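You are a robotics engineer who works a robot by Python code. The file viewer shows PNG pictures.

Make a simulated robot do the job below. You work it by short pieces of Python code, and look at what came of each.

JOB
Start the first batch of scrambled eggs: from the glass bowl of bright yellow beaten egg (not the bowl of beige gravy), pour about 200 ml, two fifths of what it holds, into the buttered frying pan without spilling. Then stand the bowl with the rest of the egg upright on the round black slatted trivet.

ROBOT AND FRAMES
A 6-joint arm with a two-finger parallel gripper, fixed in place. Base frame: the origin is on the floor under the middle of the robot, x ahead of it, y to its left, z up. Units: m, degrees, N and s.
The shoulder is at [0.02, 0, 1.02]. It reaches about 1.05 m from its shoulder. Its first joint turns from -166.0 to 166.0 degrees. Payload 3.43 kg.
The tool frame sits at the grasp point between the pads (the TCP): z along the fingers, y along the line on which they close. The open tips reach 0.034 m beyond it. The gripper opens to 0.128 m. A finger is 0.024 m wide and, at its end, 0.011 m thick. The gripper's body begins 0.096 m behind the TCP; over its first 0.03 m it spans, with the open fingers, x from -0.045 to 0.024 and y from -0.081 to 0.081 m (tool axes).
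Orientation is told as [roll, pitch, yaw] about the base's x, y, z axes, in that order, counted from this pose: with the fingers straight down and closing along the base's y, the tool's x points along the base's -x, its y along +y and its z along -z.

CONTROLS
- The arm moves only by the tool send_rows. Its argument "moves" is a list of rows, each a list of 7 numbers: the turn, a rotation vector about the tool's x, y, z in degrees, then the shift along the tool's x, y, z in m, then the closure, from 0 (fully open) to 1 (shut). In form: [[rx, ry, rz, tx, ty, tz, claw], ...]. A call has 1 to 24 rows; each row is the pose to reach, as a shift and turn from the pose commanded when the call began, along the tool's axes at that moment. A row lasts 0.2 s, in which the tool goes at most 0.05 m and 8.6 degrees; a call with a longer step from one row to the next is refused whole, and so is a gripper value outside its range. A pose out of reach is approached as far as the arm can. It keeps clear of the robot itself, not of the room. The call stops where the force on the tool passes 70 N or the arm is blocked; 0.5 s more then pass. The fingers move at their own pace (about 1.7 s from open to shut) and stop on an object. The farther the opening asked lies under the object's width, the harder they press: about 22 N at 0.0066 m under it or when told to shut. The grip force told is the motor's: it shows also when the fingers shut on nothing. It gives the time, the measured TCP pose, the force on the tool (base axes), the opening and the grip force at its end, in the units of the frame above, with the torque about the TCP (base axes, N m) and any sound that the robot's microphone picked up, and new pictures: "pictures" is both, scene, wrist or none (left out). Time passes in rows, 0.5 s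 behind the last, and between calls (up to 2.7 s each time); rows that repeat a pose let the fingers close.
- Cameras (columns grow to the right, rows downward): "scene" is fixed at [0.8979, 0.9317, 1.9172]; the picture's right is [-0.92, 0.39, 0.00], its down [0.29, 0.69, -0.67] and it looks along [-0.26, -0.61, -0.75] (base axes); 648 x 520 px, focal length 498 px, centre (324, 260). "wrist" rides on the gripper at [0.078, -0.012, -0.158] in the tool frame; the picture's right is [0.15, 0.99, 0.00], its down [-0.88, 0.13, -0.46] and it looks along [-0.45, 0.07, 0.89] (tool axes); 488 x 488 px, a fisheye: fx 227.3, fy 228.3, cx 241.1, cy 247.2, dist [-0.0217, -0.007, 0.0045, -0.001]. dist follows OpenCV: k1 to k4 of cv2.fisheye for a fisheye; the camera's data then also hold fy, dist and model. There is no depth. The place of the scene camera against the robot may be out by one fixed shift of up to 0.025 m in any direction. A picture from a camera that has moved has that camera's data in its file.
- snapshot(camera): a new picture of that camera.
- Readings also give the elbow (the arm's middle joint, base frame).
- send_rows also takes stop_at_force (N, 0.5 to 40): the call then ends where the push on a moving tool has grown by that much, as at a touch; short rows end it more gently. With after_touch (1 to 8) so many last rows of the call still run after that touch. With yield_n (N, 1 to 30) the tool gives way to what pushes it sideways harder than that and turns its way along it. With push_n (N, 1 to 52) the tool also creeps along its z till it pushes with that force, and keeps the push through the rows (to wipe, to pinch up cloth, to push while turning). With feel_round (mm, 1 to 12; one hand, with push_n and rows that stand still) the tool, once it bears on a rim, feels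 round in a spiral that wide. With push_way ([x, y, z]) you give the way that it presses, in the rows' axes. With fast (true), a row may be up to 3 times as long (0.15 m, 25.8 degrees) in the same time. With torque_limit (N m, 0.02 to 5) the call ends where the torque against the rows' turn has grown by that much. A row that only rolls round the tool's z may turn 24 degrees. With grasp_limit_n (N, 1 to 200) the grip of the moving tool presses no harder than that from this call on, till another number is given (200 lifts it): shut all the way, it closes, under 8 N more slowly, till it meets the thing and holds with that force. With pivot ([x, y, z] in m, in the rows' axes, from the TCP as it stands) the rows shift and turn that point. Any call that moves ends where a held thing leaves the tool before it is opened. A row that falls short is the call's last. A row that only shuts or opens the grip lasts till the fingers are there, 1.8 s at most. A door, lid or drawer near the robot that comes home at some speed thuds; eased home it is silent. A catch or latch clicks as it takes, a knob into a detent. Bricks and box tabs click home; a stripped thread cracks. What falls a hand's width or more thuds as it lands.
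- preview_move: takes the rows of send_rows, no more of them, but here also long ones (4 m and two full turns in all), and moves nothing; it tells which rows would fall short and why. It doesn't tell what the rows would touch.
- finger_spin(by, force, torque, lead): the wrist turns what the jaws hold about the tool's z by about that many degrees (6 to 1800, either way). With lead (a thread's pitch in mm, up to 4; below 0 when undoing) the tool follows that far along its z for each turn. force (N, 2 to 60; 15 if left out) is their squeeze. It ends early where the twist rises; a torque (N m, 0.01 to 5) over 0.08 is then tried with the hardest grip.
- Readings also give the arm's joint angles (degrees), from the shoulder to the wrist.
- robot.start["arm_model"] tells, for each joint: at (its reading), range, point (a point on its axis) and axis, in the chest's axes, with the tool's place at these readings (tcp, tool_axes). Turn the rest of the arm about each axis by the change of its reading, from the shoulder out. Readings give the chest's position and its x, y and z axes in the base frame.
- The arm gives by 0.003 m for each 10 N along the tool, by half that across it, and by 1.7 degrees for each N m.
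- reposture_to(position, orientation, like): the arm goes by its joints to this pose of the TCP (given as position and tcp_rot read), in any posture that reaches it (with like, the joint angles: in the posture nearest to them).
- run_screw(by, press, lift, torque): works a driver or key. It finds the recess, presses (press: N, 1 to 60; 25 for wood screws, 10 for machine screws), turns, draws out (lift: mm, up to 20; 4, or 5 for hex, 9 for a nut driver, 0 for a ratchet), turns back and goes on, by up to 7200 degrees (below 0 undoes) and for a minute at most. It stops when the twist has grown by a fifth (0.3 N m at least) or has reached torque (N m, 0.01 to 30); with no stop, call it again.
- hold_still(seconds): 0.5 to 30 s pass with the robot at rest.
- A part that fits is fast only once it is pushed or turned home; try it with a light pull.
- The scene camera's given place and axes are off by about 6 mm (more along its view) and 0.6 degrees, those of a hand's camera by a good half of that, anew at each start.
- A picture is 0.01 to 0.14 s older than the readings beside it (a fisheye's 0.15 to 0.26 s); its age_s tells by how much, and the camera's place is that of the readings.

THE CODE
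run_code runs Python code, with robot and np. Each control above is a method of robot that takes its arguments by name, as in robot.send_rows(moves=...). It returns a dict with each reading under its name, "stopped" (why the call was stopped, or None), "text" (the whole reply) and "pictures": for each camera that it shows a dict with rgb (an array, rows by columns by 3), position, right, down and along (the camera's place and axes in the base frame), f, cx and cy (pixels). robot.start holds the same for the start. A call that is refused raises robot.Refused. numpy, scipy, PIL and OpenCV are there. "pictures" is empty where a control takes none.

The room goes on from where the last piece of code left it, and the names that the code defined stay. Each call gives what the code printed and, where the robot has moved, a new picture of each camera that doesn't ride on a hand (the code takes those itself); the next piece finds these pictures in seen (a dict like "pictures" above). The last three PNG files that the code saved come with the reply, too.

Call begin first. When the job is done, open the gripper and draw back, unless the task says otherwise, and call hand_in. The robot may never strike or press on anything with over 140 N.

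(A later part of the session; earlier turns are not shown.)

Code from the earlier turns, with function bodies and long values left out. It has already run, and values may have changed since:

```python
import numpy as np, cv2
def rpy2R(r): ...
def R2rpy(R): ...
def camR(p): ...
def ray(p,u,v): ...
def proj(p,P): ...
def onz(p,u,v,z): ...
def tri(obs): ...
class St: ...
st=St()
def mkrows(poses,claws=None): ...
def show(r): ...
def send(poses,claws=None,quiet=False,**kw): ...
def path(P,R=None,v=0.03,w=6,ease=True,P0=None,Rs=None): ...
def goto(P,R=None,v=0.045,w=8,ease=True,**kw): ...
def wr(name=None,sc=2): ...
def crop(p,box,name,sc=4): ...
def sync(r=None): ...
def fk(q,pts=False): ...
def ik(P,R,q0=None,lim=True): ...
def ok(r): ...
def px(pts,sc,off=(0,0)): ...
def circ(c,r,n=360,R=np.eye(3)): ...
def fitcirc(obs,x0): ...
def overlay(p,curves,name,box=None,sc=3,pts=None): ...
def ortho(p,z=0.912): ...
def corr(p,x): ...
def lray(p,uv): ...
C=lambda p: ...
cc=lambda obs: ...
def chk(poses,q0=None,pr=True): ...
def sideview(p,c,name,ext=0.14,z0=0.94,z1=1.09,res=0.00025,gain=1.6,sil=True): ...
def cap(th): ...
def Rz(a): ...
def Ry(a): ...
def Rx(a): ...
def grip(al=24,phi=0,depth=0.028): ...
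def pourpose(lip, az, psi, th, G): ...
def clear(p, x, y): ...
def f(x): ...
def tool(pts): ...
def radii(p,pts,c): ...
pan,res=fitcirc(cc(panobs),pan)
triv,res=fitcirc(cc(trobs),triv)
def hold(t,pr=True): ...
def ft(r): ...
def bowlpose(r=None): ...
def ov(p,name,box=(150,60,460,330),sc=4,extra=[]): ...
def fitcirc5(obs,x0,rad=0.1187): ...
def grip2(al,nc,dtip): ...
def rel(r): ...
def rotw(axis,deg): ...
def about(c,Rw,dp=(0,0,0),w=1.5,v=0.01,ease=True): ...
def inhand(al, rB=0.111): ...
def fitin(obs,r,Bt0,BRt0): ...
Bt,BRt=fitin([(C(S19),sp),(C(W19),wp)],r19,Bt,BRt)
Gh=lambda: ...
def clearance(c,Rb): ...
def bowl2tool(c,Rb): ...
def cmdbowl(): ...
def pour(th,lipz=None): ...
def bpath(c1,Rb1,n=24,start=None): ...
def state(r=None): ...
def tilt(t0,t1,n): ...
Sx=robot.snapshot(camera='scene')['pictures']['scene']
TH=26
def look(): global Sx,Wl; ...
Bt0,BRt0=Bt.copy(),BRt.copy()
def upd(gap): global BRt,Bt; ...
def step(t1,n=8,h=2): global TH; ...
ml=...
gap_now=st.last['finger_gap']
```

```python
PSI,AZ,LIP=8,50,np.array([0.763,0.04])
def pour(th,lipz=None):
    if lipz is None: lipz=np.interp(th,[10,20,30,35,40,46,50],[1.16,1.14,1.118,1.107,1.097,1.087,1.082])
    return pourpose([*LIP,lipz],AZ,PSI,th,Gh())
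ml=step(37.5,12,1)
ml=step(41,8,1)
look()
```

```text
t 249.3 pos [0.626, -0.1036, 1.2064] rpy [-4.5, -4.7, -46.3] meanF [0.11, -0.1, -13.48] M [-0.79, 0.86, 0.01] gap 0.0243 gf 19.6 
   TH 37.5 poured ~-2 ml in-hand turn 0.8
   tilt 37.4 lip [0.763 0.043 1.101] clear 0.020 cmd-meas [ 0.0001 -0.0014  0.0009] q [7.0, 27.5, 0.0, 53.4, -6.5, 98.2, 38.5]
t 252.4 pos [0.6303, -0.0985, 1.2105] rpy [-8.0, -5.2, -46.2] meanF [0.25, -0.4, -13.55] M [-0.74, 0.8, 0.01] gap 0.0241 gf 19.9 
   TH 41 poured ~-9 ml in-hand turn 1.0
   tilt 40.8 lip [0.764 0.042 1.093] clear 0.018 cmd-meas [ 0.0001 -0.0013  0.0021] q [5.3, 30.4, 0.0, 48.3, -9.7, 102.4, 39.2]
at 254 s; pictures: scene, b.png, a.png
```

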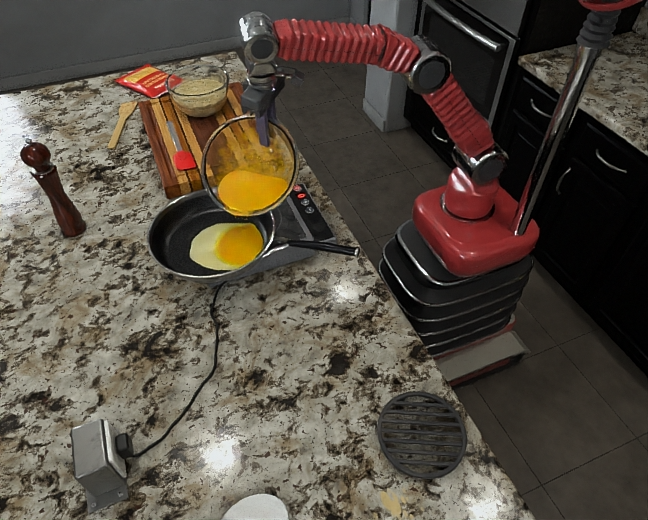

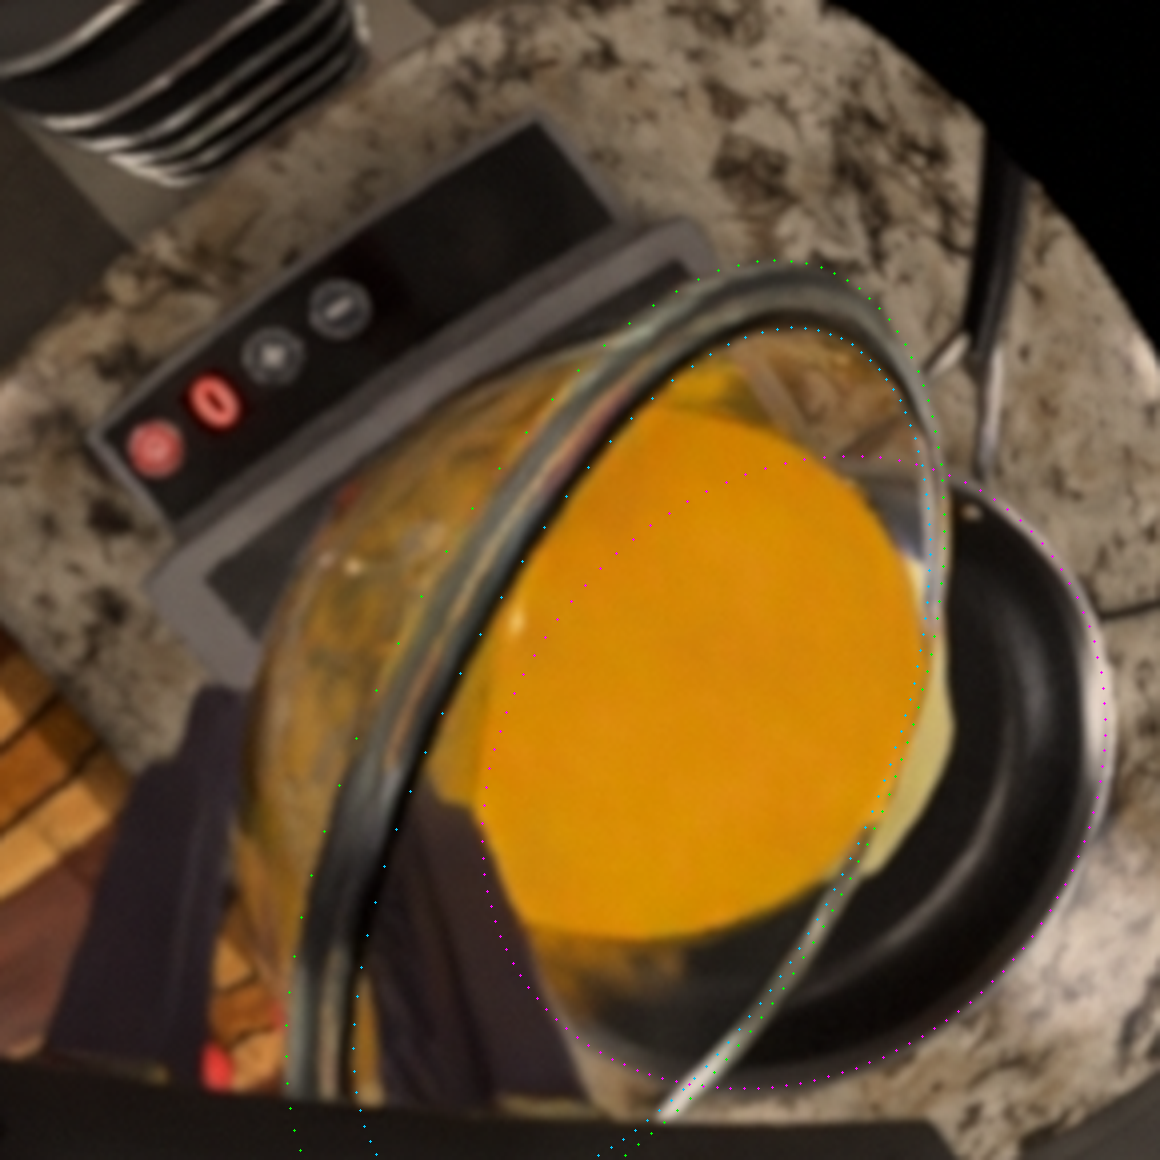

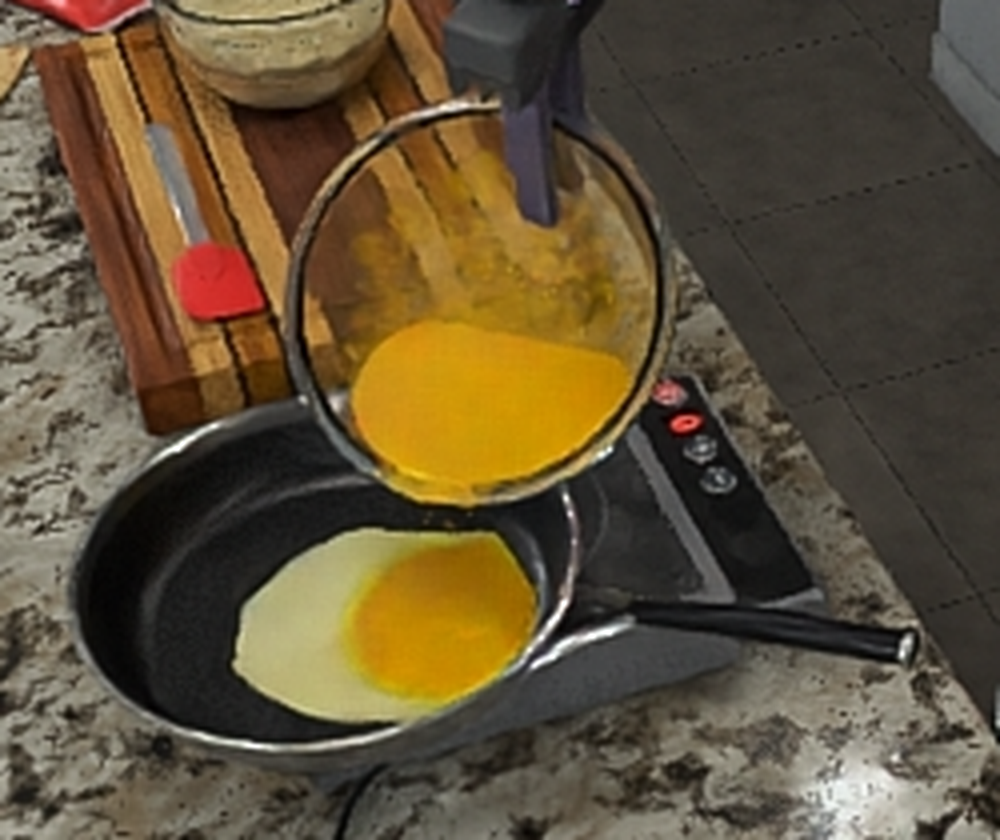

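```python
def weigh(t):
    r=hold(t); ml=(13.47+r['mean force'][2])/9.81/1.03*1000; print('   poured ~%.0f ml'%ml); upd(r['finger_gap']); return ml
ml=weigh(4)
if ml<110:
    ml=step(43,8,2); ml=weigh(4)
look()
```

```text
t 260.9 pos [0.6303, -0.0986, 1.2106] rpy [-8.0, -5.2, -46.2] meanF [0.01, 0.09, -12.83] M [-0.7, 0.8, -0.02] gap 0.024 gf 19.3 
   poured ~63 ml
t 266.1 pos [0.6342, -0.0949, 1.2148] rpy [-10.6, -5.2, -45.9] meanF [0.05, -0.07, -12.5] M [-0.69, 0.75, 0.01] gap 0.0235 gf 18.5 
   TH 43 poured ~95 ml in-hand turn 1.5
   tilt 42.9 lip [0.765 0.043 1.09 ] clear 0.019 cmd-meas [-0.0011 -0.0017  0.0012] q [4.3, 33.0, 0.0, 43.9, -11.8, 105.9, 39.1]
t 270.3 pos [0.6342, -0.0949, 1.2149] rpy [-10.6, -5.2, -45.9] meanF [0.04, 0.09, -12.6] M [-0.68, 0.74, 0.02] gap 0.0235 gf 18.3 
   poured ~86 ml
at 272 s; pictures: scene, b.png, a.png
```

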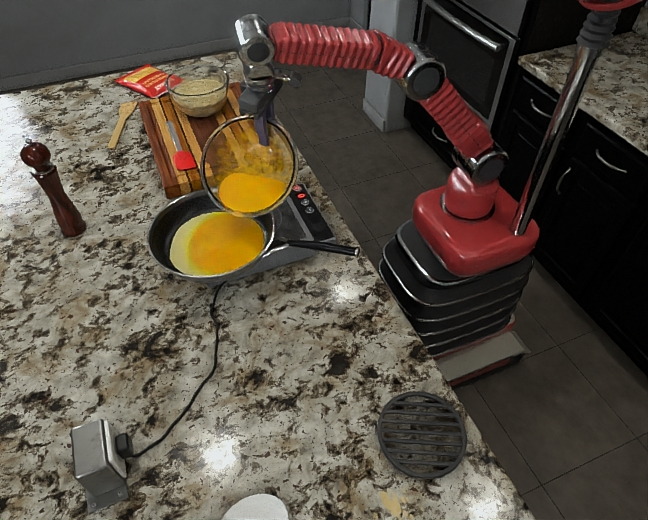

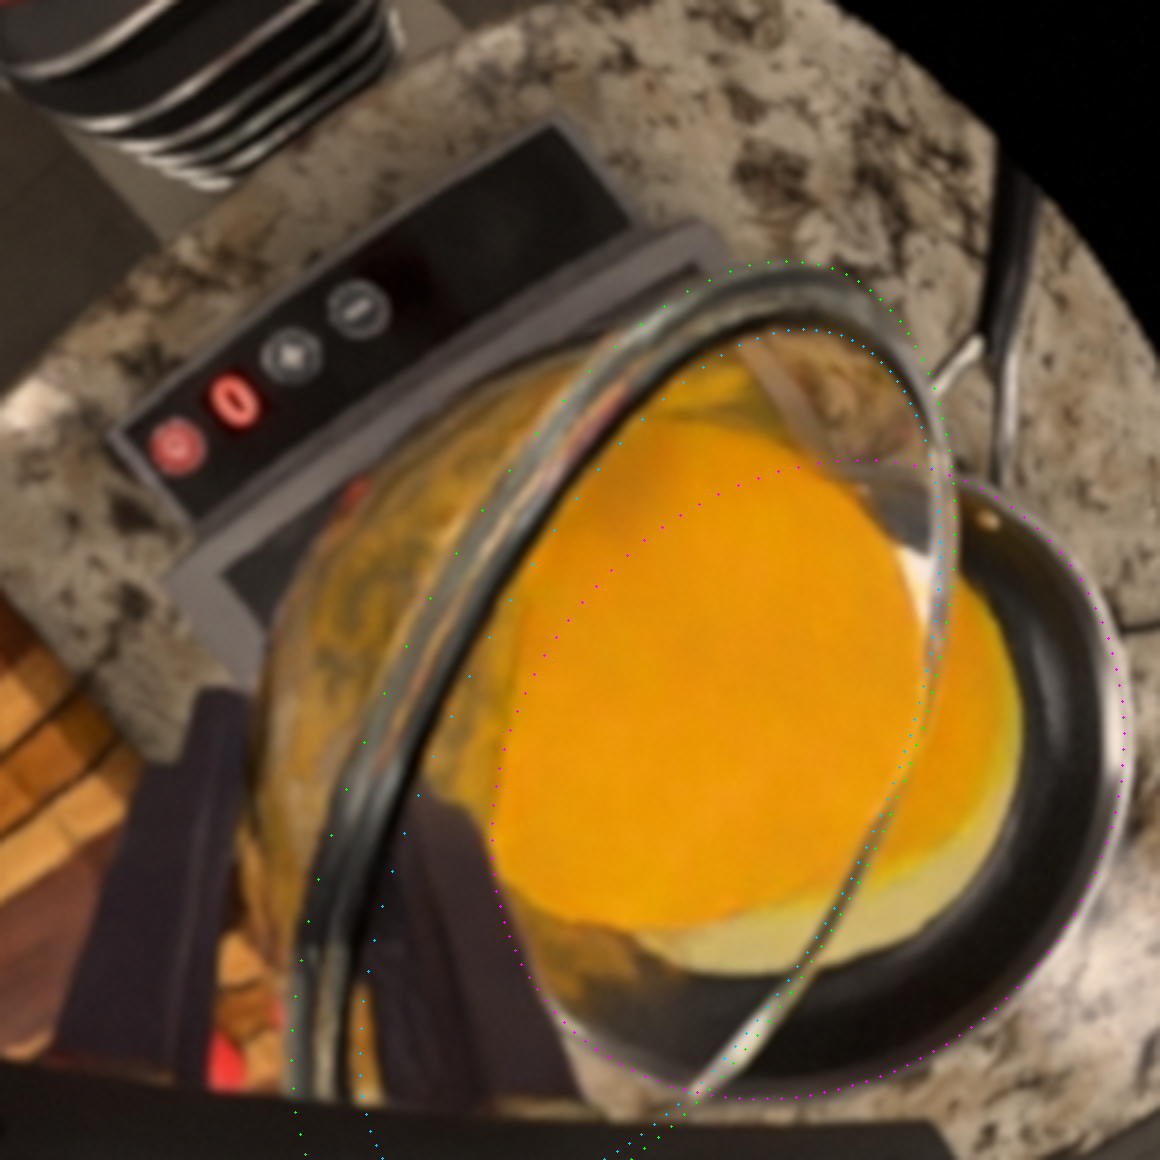

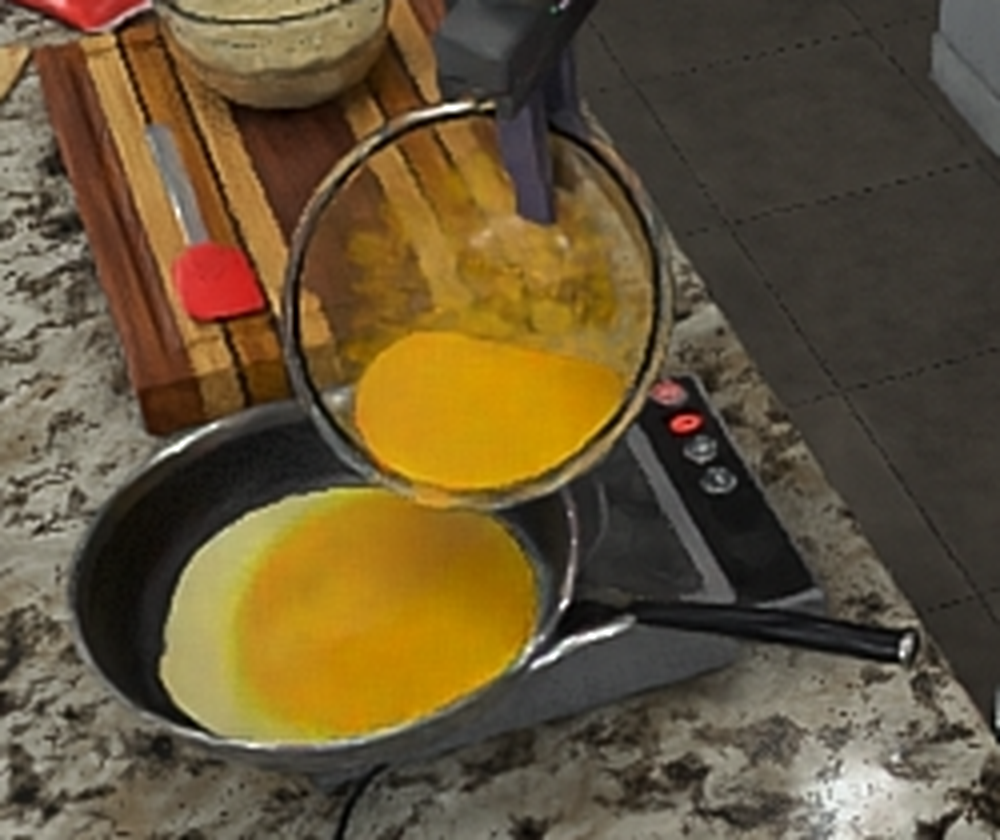

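```python
PSI,AZ,LIP=9,52,np.array([0.758,0.04])
ml=step(45.5,12,3); ml=weigh(6); state()
look()
```

```text
t 280.3 pos [0.6362, -0.0937, 1.2183] rpy [-13.1, -6.3, -44.4] meanF [-0.19, 0.17, -12.36] M [-0.77, 0.8, -0.01] gap 0.0148 gf 21.9 
   TH 45.5 poured ~109 ml in-hand turn 8.6
   tilt 38.4 lip [0.766 0.057 1.108] clear 0.030 cmd-meas [-0.0011 -0.0017  0.0015] q [3.1, 34.1, 0.0, 41.8, -14.7, 107.5, 37.9]
t 286.3 pos [0.6362, -0.0937, 1.2183] rpy [-13.1, -6.3, -44.4] meanF [0.0, 0.05, -12.29] M [-0.76, 0.75, 0.03] gap 0.0148 gf 21.9 
   poured ~117 ml
   tilt 38.4 lip [0.766 0.057 1.108] clear 0.030 cmd-meas [-0.0011 -0.0017  0.0015] q [3.1, 34.1, 0.0, 41.8, -14.7, 107.5, 37.9]
at 286 s; pictures: scene, b.png, a.png
```

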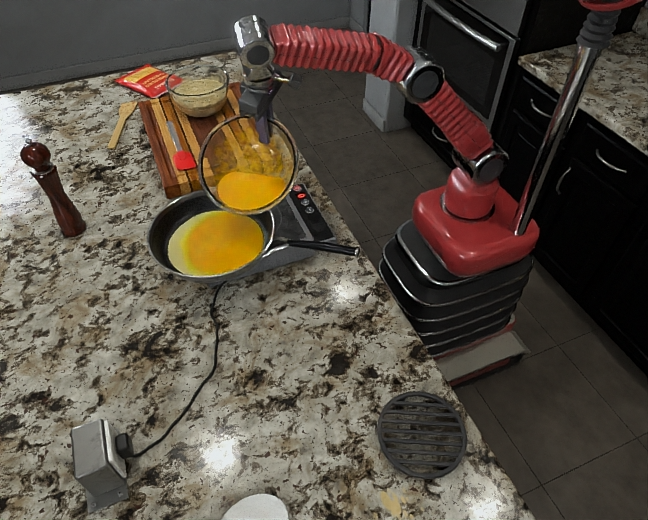

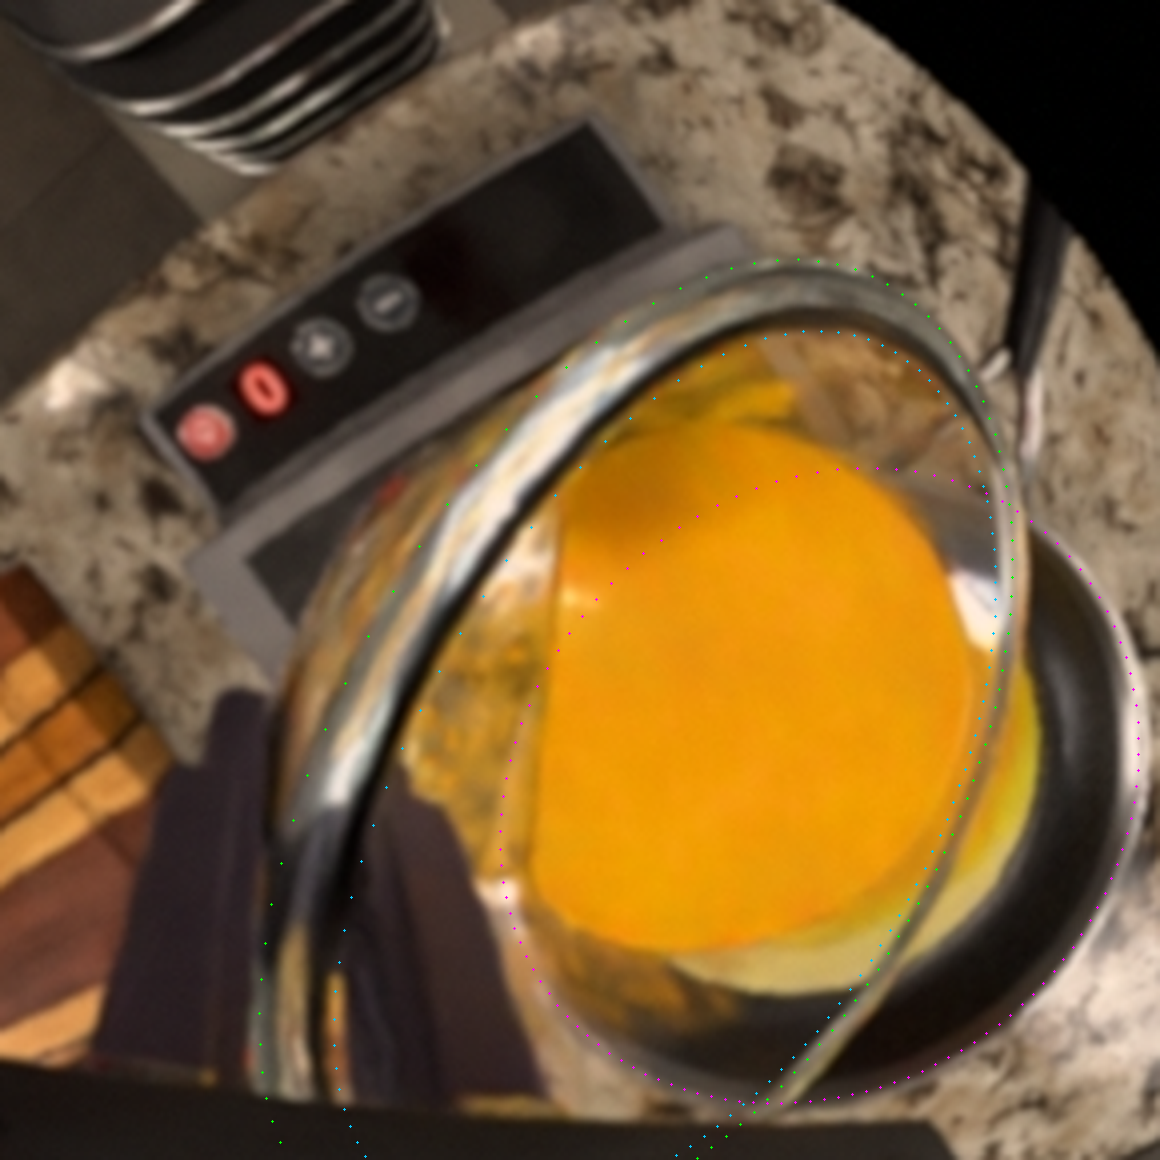

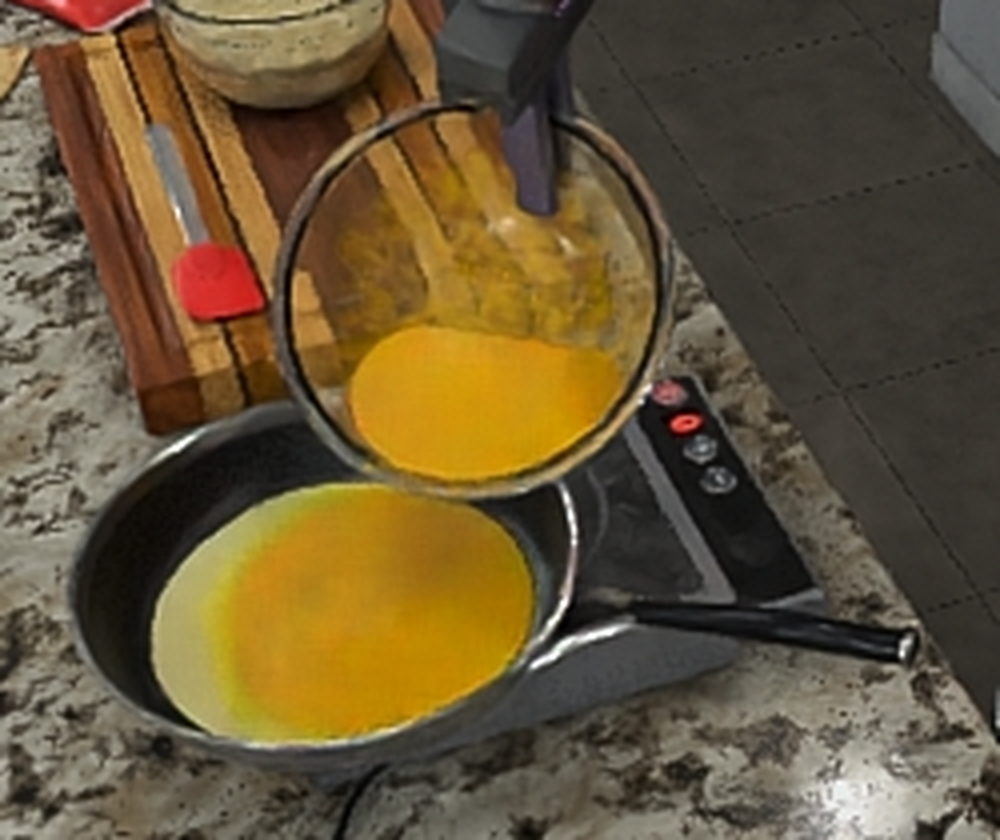

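```python
wp=px([(290,1080),(305,900),(360,730),(450,570),(560,420),(690,315),(810,290),(930,340),(1000,460),(1012,600),(985,760),(925,920),(800,1085)],4,(170,40))
sp=px([(282,300),(320,185),(450,103),(590,130),(665,260),(640,400),(560,475),(450,492),(330,425)],4,(130,90))
Bt,BRt=fitin([(C(Sx),sp),(C(Wl),wp)],st.last,Bt,BRt); state()
Bt1,BRt1=Bt.copy(),BRt.copy()
def upd(gap):
    global Bt,BRt
    d=np.degrees((0.0148-gap)/0.062); B=np.array([0,0.0074,-0.040]); Q=Rx(-d)
    Bt=np.array([0,gap/2,-0.040])+Q@(Bt1-B); BRt=Q@BRt1; return d
for psi,az,lx,ly in ((10,55,0.745,0.035),(10,60,0.745,0.035),(12,55,0.75,0.035),(12,60,0.75,0.035),(12,65,0.745,0.035),(14,60,0.755,0.035)):
  for th in (48,49.5):
    P,R,c,Rb=pourpose([lx,ly,1.084],az,psi,th,Gh()); q,e=ik(P,R); cl,low=clearance(c,Rb)
    print((psi,az,lx,ly),th,q.round(0)[3:6],round(e,1),'clear',round(cl,3),round(np.hypot(*(low-pan[:3])[:2]),3))
```

```text
[ 0.0009  0.     -0.0038] [-0.8568 -1.0236] [-1.  -0.7 -0.6  0.3 -0.3  1.8  2.2  0.5 -1.6  1.6  0.4  0.1 -1.5 -0.4
  0.6 -0.7 -0.2  0.4 -0.5 -0.6  1.2  0.9  0.2  0.  -0.9]
   tilt 37.6 lip [0.764 0.061 1.113] clear 0.034 cmd-meas [-0.0011 -0.0017  0.0015] q [3.1, 34.1, 0.0, 41.8, -14.7, 107.5, 37.9]
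(10, 55, 0.745, 0.035) 48 [ 35. -24. 115.] 1.2 clear 0.017 0.139
(10, 55, 0.745, 0.035) 49.5 [ 36. -26. 115.] 6.6 clear 0.019 0.14
(10, 60, 0.745, 0.035) 48 [ 32. -25. 114.] 0.0 clear 0.018 0.135
(10, 60, 0.745, 0.035) 49.5 [ 31. -27. 115.] 3.6 clear 0.02 0.135
(12, 55, 0.75, 0.035) 48 [ 35. -25. 115.] 0.0 clear 0.018 0.133
(12, 55, 0.75, 0.035) 49.5 [ 35. -26. 115.] 5.0 clear 0.02 0.133
(12, 60, 0.75, 0.035) 48 [ 32. -25. 113.] 0.0 clear 0.018 0.128
(12, 60, 0.75, 0.035) 49.5 [ 30. -27. 115.] 1.9 clear 0.021 0.129
(12, 65, 0.745, 0.035) 48 [ 33. -26. 111.] 0.0 clear 0.019 0.128
(12, 65, 0.745, 0.035) 49.5 [ 29. -28. 113.] 0.0 clear 0.021 0.129
(14, 60, 0.755, 0.035) 48 [ 33. -26. 113.] 0.0 clear 0.02 0.122
(14, 60, 0.755, 0.035) 49.5 [ 29. -28. 115.] 0.2 clear 0.022 0.122
at 286 s; pictures: none, as the robot has not moved
```

```python
PSI,AZ,LIP=12,64,np.array([0.746,0.035])
sync()
ml=step(40,20,3)
ml=step(44.5,14,3); ml=weigh(8); state()
look()
```

```text
t 294.4 pos [0.6447, -0.1313, 1.2103] rpy [-15.7, -6.8, -35.9] meanF [-0.01, 0.06, -12.31] M [-0.8, 0.66, 0.0] gap 0.0148 gf 21.5 
   TH 40 poured ~114 ml in-hand turn 0.0
   tilt 40.2 lip [0.747 0.036 1.096] clear 0.018 cmd-meas [-0.0004 -0.0004 -0.0005] q [5.3, 34.8, 0.0, 42.4, -17.6, 104.6, 27.4]
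t 300.5 pos [0.6488, -0.1241, 1.2184] rpy [-19.9, -7.6, -35.4] meanF [-0.01, 0.14, -12.2] M [-0.72, 0.59, 0.0] gap 0.0148 gf 21.7 
   TH 44.5 poured ~125 ml in-hand turn 0.0
   tilt 44.5 lip [0.747 0.035 1.09 ] clear 0.019 cmd-meas [-0.0003  0.0009 -0.0012] q [3.2, 37.8, 0.0, 37.0, -22.0, 108.5, 27.0]
t 308.6 pos [0.6488, -0.1241, 1.2185] rpy [-19.9, -7.6, -35.4] meanF [-0.05, 0.03, -11.95] M [-0.74, 0.61, -0.05] gap 0.0148 gf 21.6 
   poured ~150 ml
   tilt 44.5 lip [0.747 0.035 1.09 ] clear 0.019 cmd-meas [-0.0003  0.0009 -0.0013] q [3.2, 37.8, 0.0, 37.0, -22.0, 108.5, 27.0]
at 310 s; pictures: scene, b.png, a.png
```

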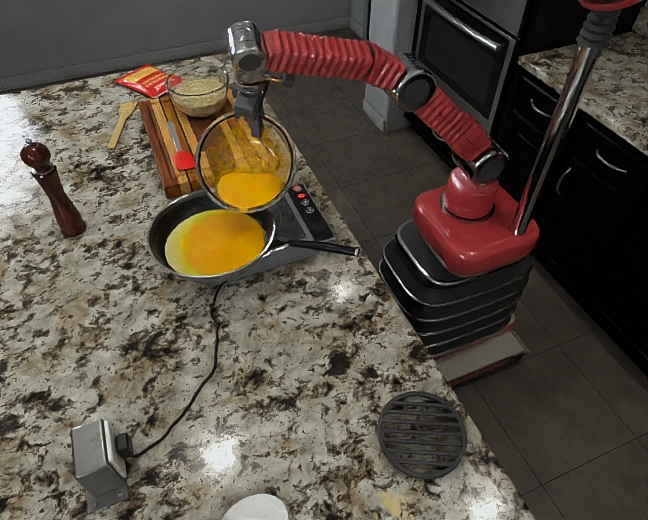

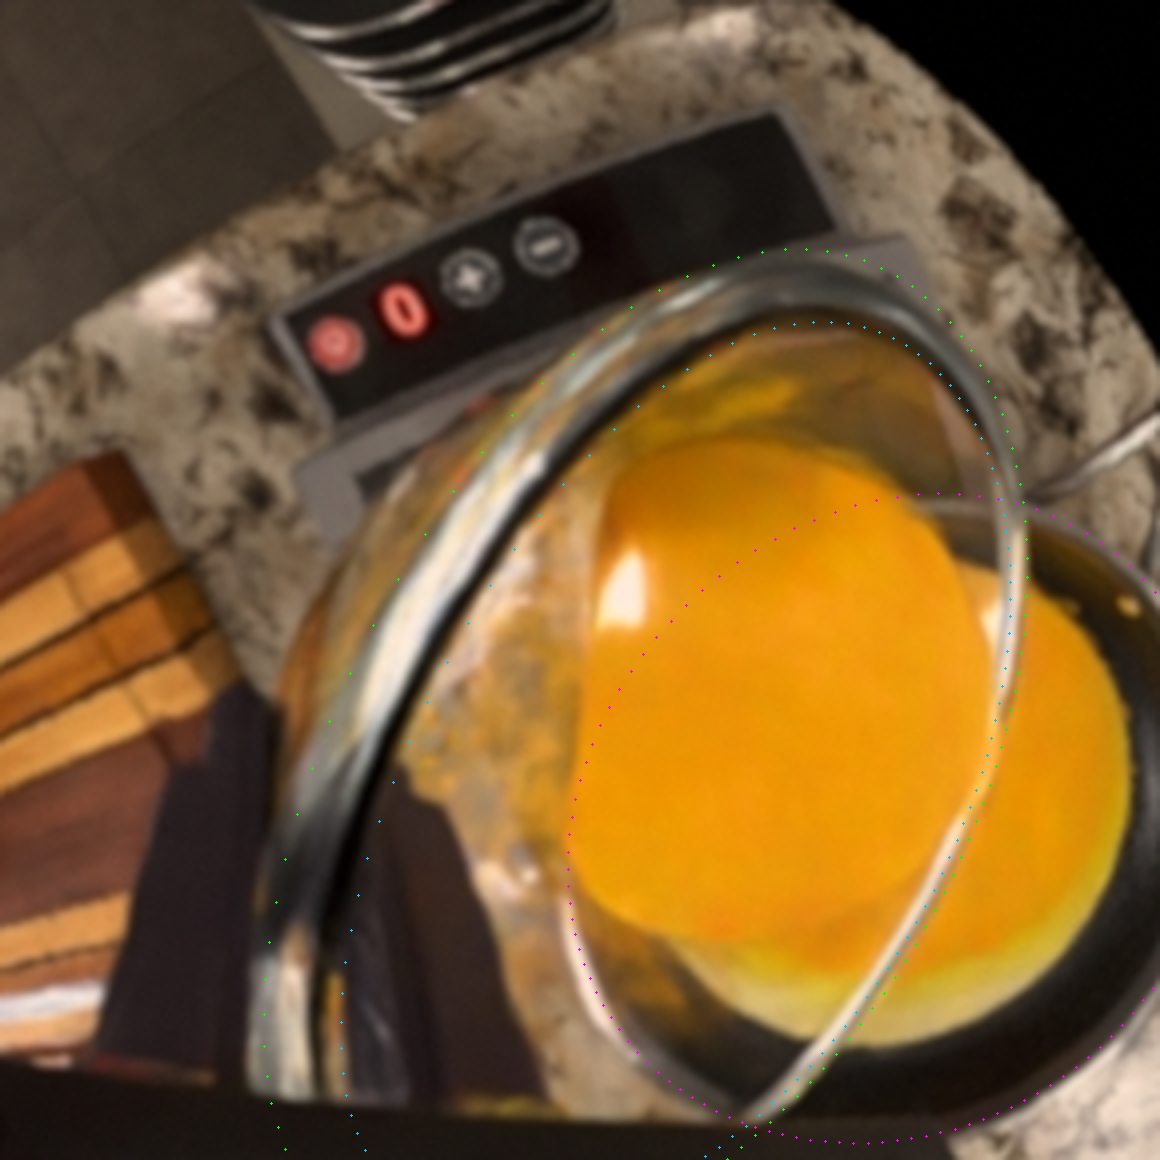

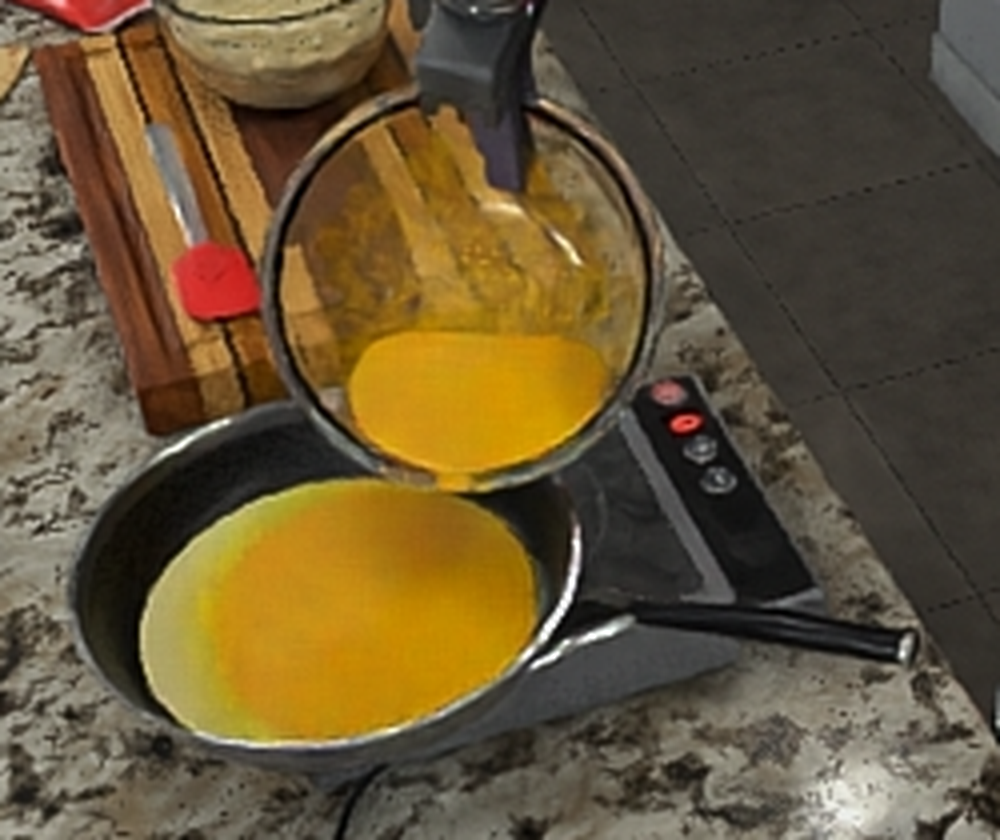

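```python
ml=weigh(5)
ml=step(46.3,8,4); ml=weigh(12); state()
look()
```

```text
t 318.1 pos [0.6488, -0.1241, 1.2185] rpy [-19.9, -7.6, -35.4] meanF [0.12, 0.11, -11.85] M [-0.7, 0.57, 0.01] gap 0.0147 gf 21.7 
   poured ~160 ml
t 324.0 pos [0.6502, -0.1209, 1.2214] rpy [-21.7, -8.0, -35.1] meanF [-0.07, 0.15, -11.78] M [-0.67, 0.56, -0.02] gap 0.0147 gf 21.4 
   TH 46.3 poured ~166 ml in-hand turn 0.1
   tilt 46.2 lip [0.746 0.035 1.088] clear 0.020 cmd-meas [ 0.0001  0.0014 -0.0013] q [2.3, 38.8, 0.0, 35.1, -23.8, 109.9, 26.9]
t 336.1 pos [0.65, -0.1187, 1.2204] rpy [-22.0, -8.1, -35.1] meanF [-0.05, -0.06, -11.54] M [-0.64, 0.55, 0.0] gap 0.0147 gf 22.1 
   poured ~191 ml
   tilt 46.5 lip [0.746 0.036 1.086] clear 0.018 cmd-meas [ 0.0003 -0.0008 -0.0003] q [2.0, 39.2, 0.0, 34.6, -24.3, 110.2, 26.9]
at 336 s; pictures: scene, b.png, a.png
```

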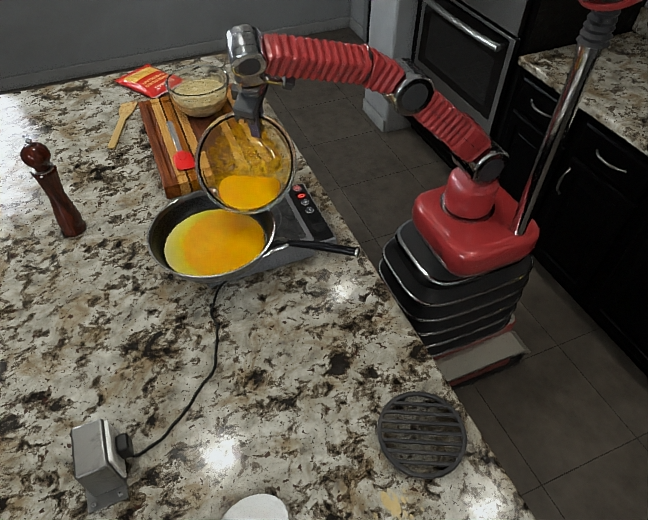

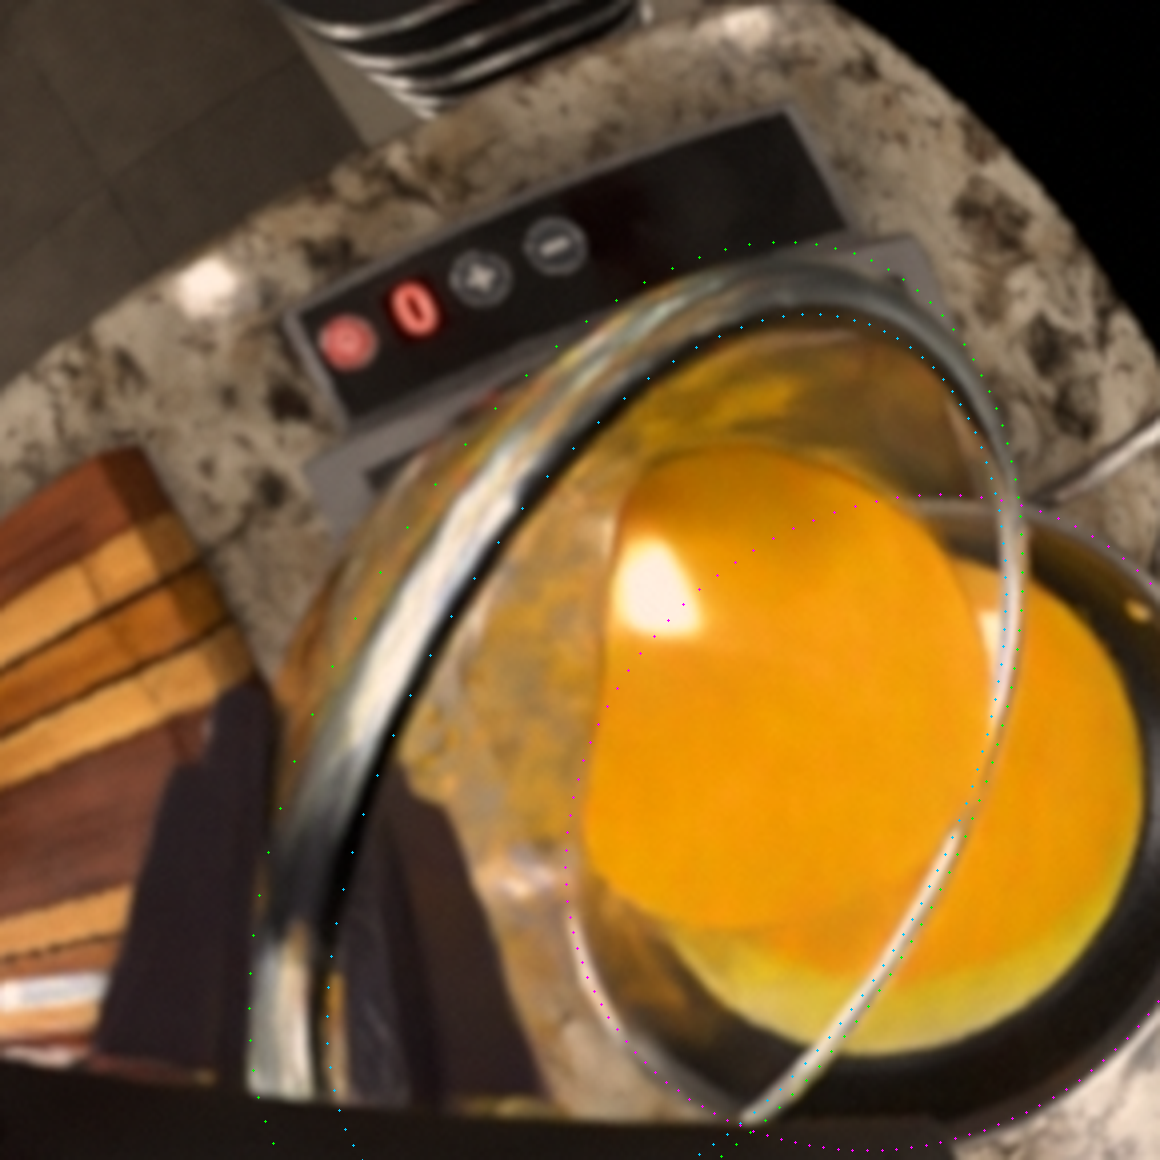

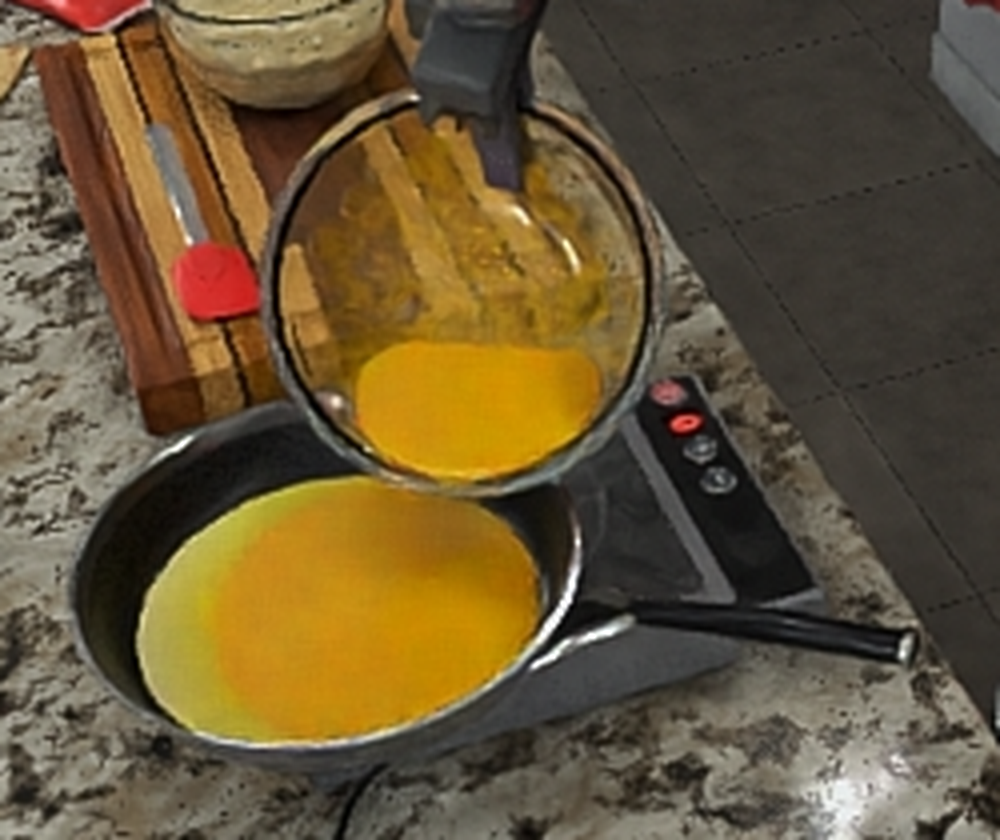

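```python
ml=weigh(25); state()
```

```text
t 361.1 pos [0.65, -0.1187, 1.2204] rpy [-22.0, -8.1, -35.1] meanF [0.05, -0.02, -11.44] M [-0.63, 0.57, 0.0] gap 0.0147 gf 21.8 
   poured ~201 ml
   tilt 46.5 lip [0.746 0.036 1.086] clear 0.018 cmd-meas [ 0.0003 -0.0008 -0.0003] q [2.0, 39.2, 0.0, 34.6, -24.3, 110.2, 26.9]
at 361 s; pictures: scene
```

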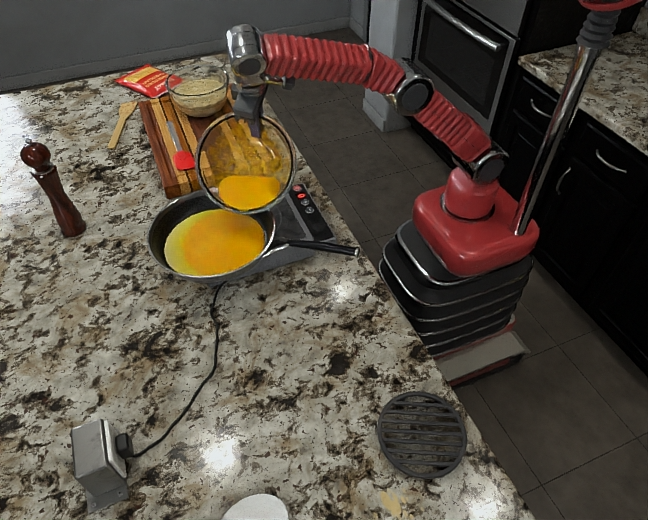

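```python
ml=step(38,12,4)
PSI,AZ,LIP=6,58,np.array([0.755,0.035])
ml=step(26,20,1); ml=weigh(15)
PSI=0
ml=step(14,20,1)
look()
```

```text
t 368.0 pos [0.6414, -0.1362, 1.2107] rpy [-13.7, -6.4, -36.2] meanF [-0.01, -0.1, -11.36] M [-0.75, 0.57, 0.03] gap 0.0147 gf 21.7 
   TH 38 poured ~208 ml in-hand turn 0.1
   tilt 38.1 lip [0.745 0.034 1.104] clear 0.022 cmd-meas [ 0.0012  0.001  -0.0037] q [6.4, 33.7, 0.0, 44.2, -15.6, 103.0, 27.1]
t 373.4 pos [0.632, -0.1443, 1.191] rpy [-2.3, -1.7, -38.0] meanF [0.39, 0.01, -11.67] M [-0.86, 0.68, -0.04] gap 0.0148 gf 21.6 
   TH 26 poured ~177 ml in-hand turn 0.0
   tilt 26.3 lip [0.755 0.036 1.126] clear 0.025 cmd-meas [ 0.0011 -0.0006 -0.0011] q [12.2, 30.0, 0.0, 51.5, -3.0, 97.9, 25.5]
t 388.4 pos [0.6321, -0.1443, 1.1911] rpy [-2.3, -1.7, -38.0] meanF [0.0, 0.06, -11.46] M [-0.89, 0.65, 0.0] gap 0.0148 gf 21.8 
   poured ~199 ml
t 393.8 pos [0.6377, -0.1603, 1.1685] rpy [9.9, 1.1, -32.2] meanF [-0.07, 0.14, -11.6] M [-1.0, 0.61, -0.04] gap 0.0148 gf 22.1 
   TH 14 poured ~184 ml in-hand turn 0.0
   tilt 13.9 lip [0.756 0.033 1.152] clear 0.031 cmd-meas [-0.0004  0.0025  0.0001] q [18.3, 29.7, 0.0, 55.7, 9.7, 93.2, 14.7]
at 394 s; pictures: scene, b.png, a.png
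```

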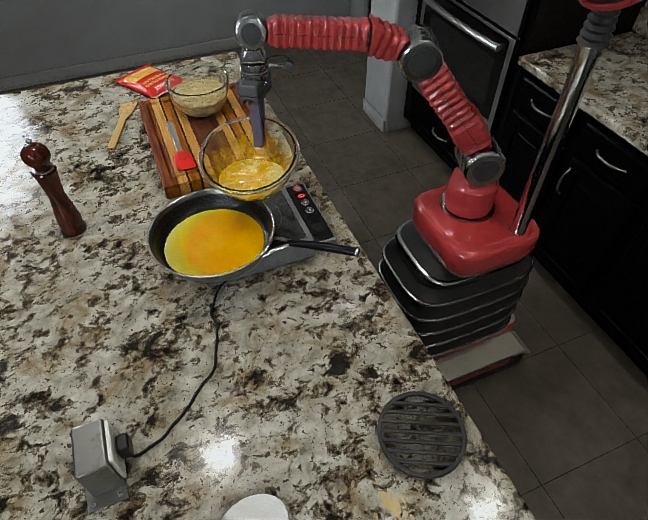

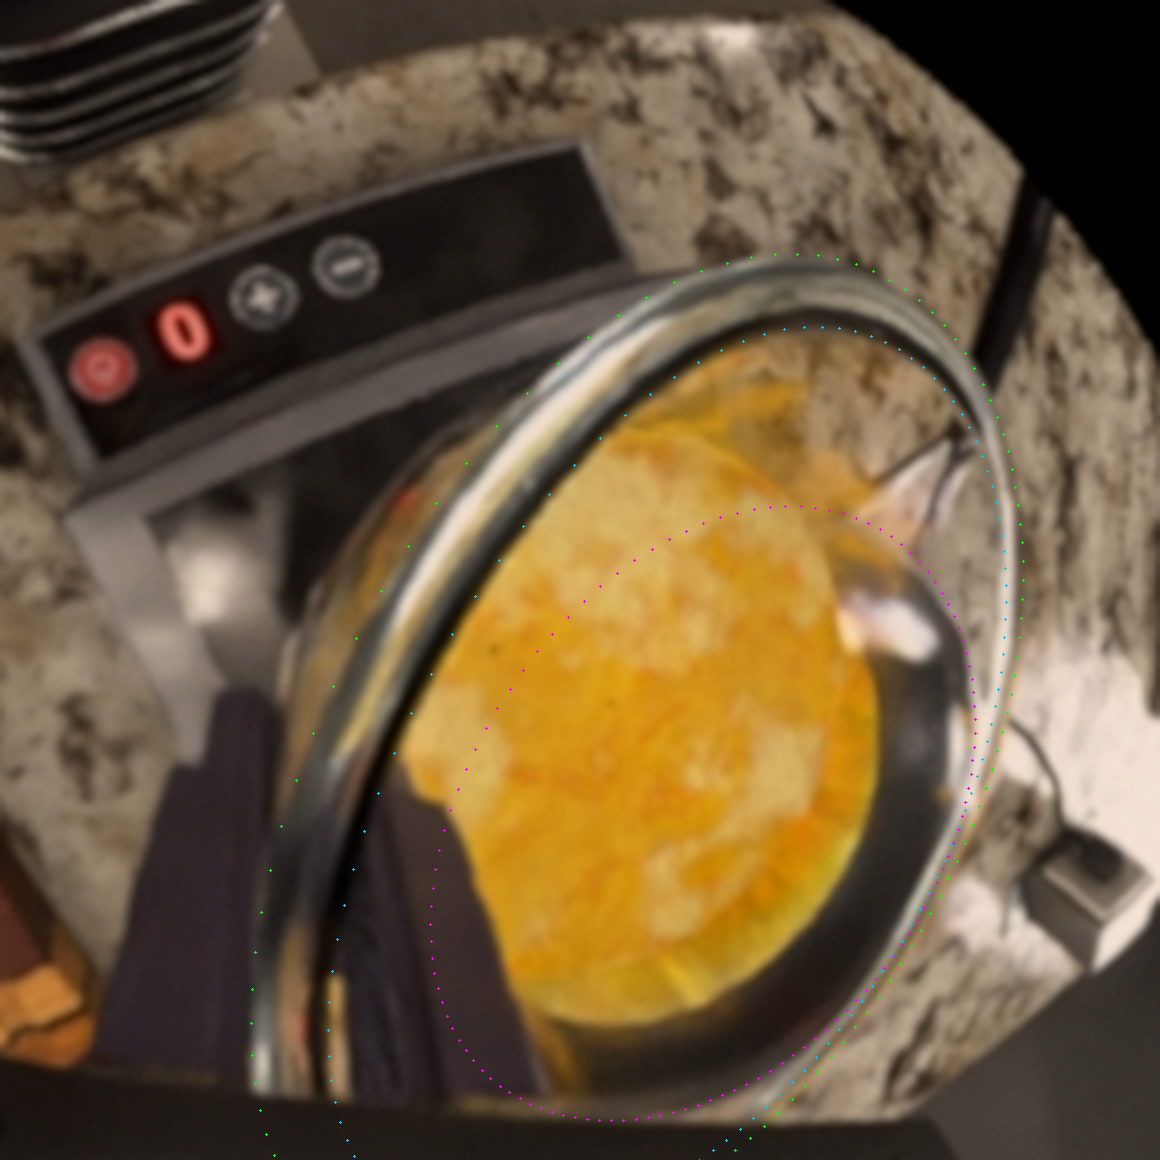

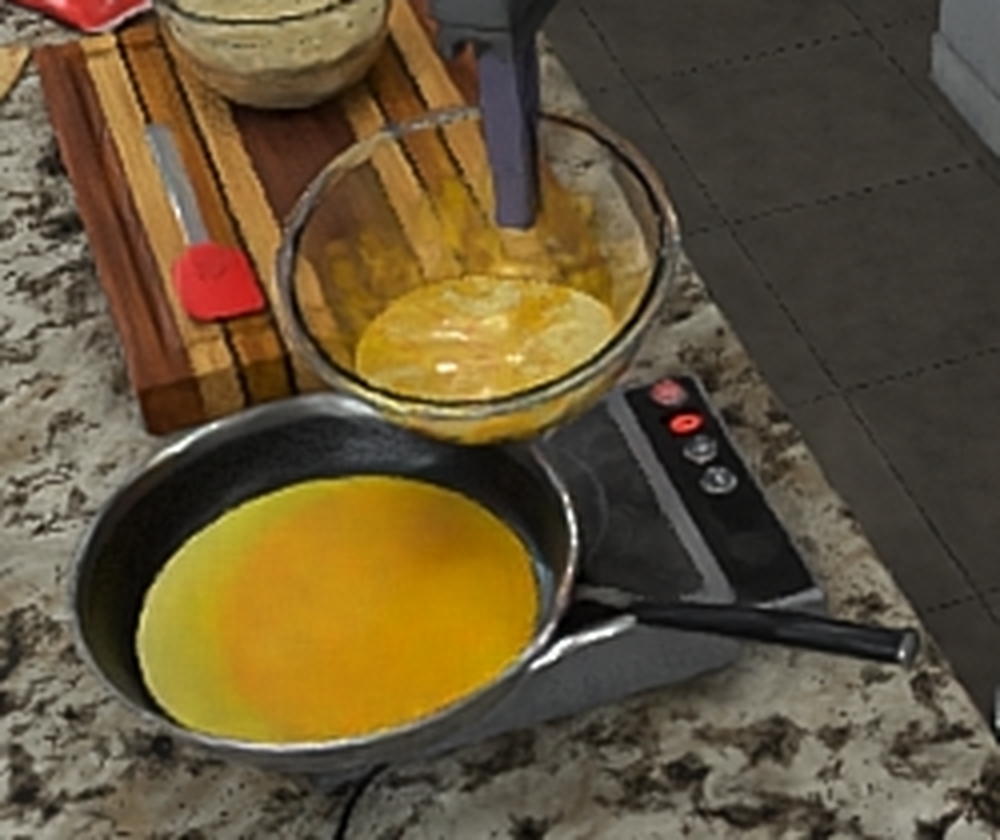

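```python
WP=[([0.68,-0.06,1.235],Rz(52)@Ry(10)),([0.68,0.10,1.235],Rz(45)@Ry(10)),([0.66,0.27,1.235],Rz(45)@Ry(10)),([0.62,0.44,1.235],Rz(46)@Ry(10)),([0.58,0.58,1.16],Rz(48)@Ry(10))]
s0=cmdbowl(); allp=[]
for w_ in WP: allp+=bpath(*w_,start=s0); s0=(np.array(w_[0]),w_[1])
Q,E=chk(allp[::3])
if max(E)<1:
  for w_ in WP:
    r=send(bpath(*w_),quiet=True); ok(r); r=hold(0.5)
    if abs(r['finger_gap']-0.0148)>0.001 or r['mean force'][2]>-10.5: break
state()
Wl=wr(); ov(Wl,'b.png',(170,40,460,330),extra=[circ(triv[:3],triv[3],90)])
```

```text
maxerr 0.0 min [-45.  15.   0.  56.   2.  77.  15.] max [19. 31.  0. 71. 13. 94. 87.] maxstep [4. 2. 0. 3. 1. 2. 4.]
t 399.3 pos [0.6174, -0.1448, 1.2158] rpy [13.5, 1.1, -37.9] meanF [0.12, -0.05, -11.67] M [-0.97, 0.67, 0.02] gap 0.0148 gf 22.1 
t 405.4 pos [0.6088, 0.0238, 1.2152] rpy [13.7, 1.0, -45.0] meanF [0.11, -0.1, -11.36] M [-0.86, 0.83, 0.01] gap 0.0148 gf 21.7 
t 410.9 pos [0.5878, 0.1945, 1.214] rpy [13.7, 1.0, -45.0] meanF [-0.08, 0.23, -10.9] M [-0.86, 0.79, 0.01] gap 0.0148 gf 21.8 
t 416.5 pos [0.5476, 0.3626, 1.2147] rpy [13.9, 1.1, -44.3] meanF [-0.24, -0.11, -11.5] M [-0.88, 0.78, 0.02] gap 0.0148 gf 22.1 
t 422.2 pos [0.511, 0.4992, 1.1375] rpy [13.8, 1.2, -42.5] meanF [0.21, -0.15, -11.12] M [-0.9, 0.78, -0.01] gap 0.0148 gf 22.2 
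   tilt 10.0 lip [0.664 0.668 1.136] clear 0.358 cmd-meas [0.0009 0.0017 0.0018] q [-44.9, 31.0, 0.0, 58.7, 1.8, 76.6, 87.3]
at 422 s; pictures: scene, b.png
```

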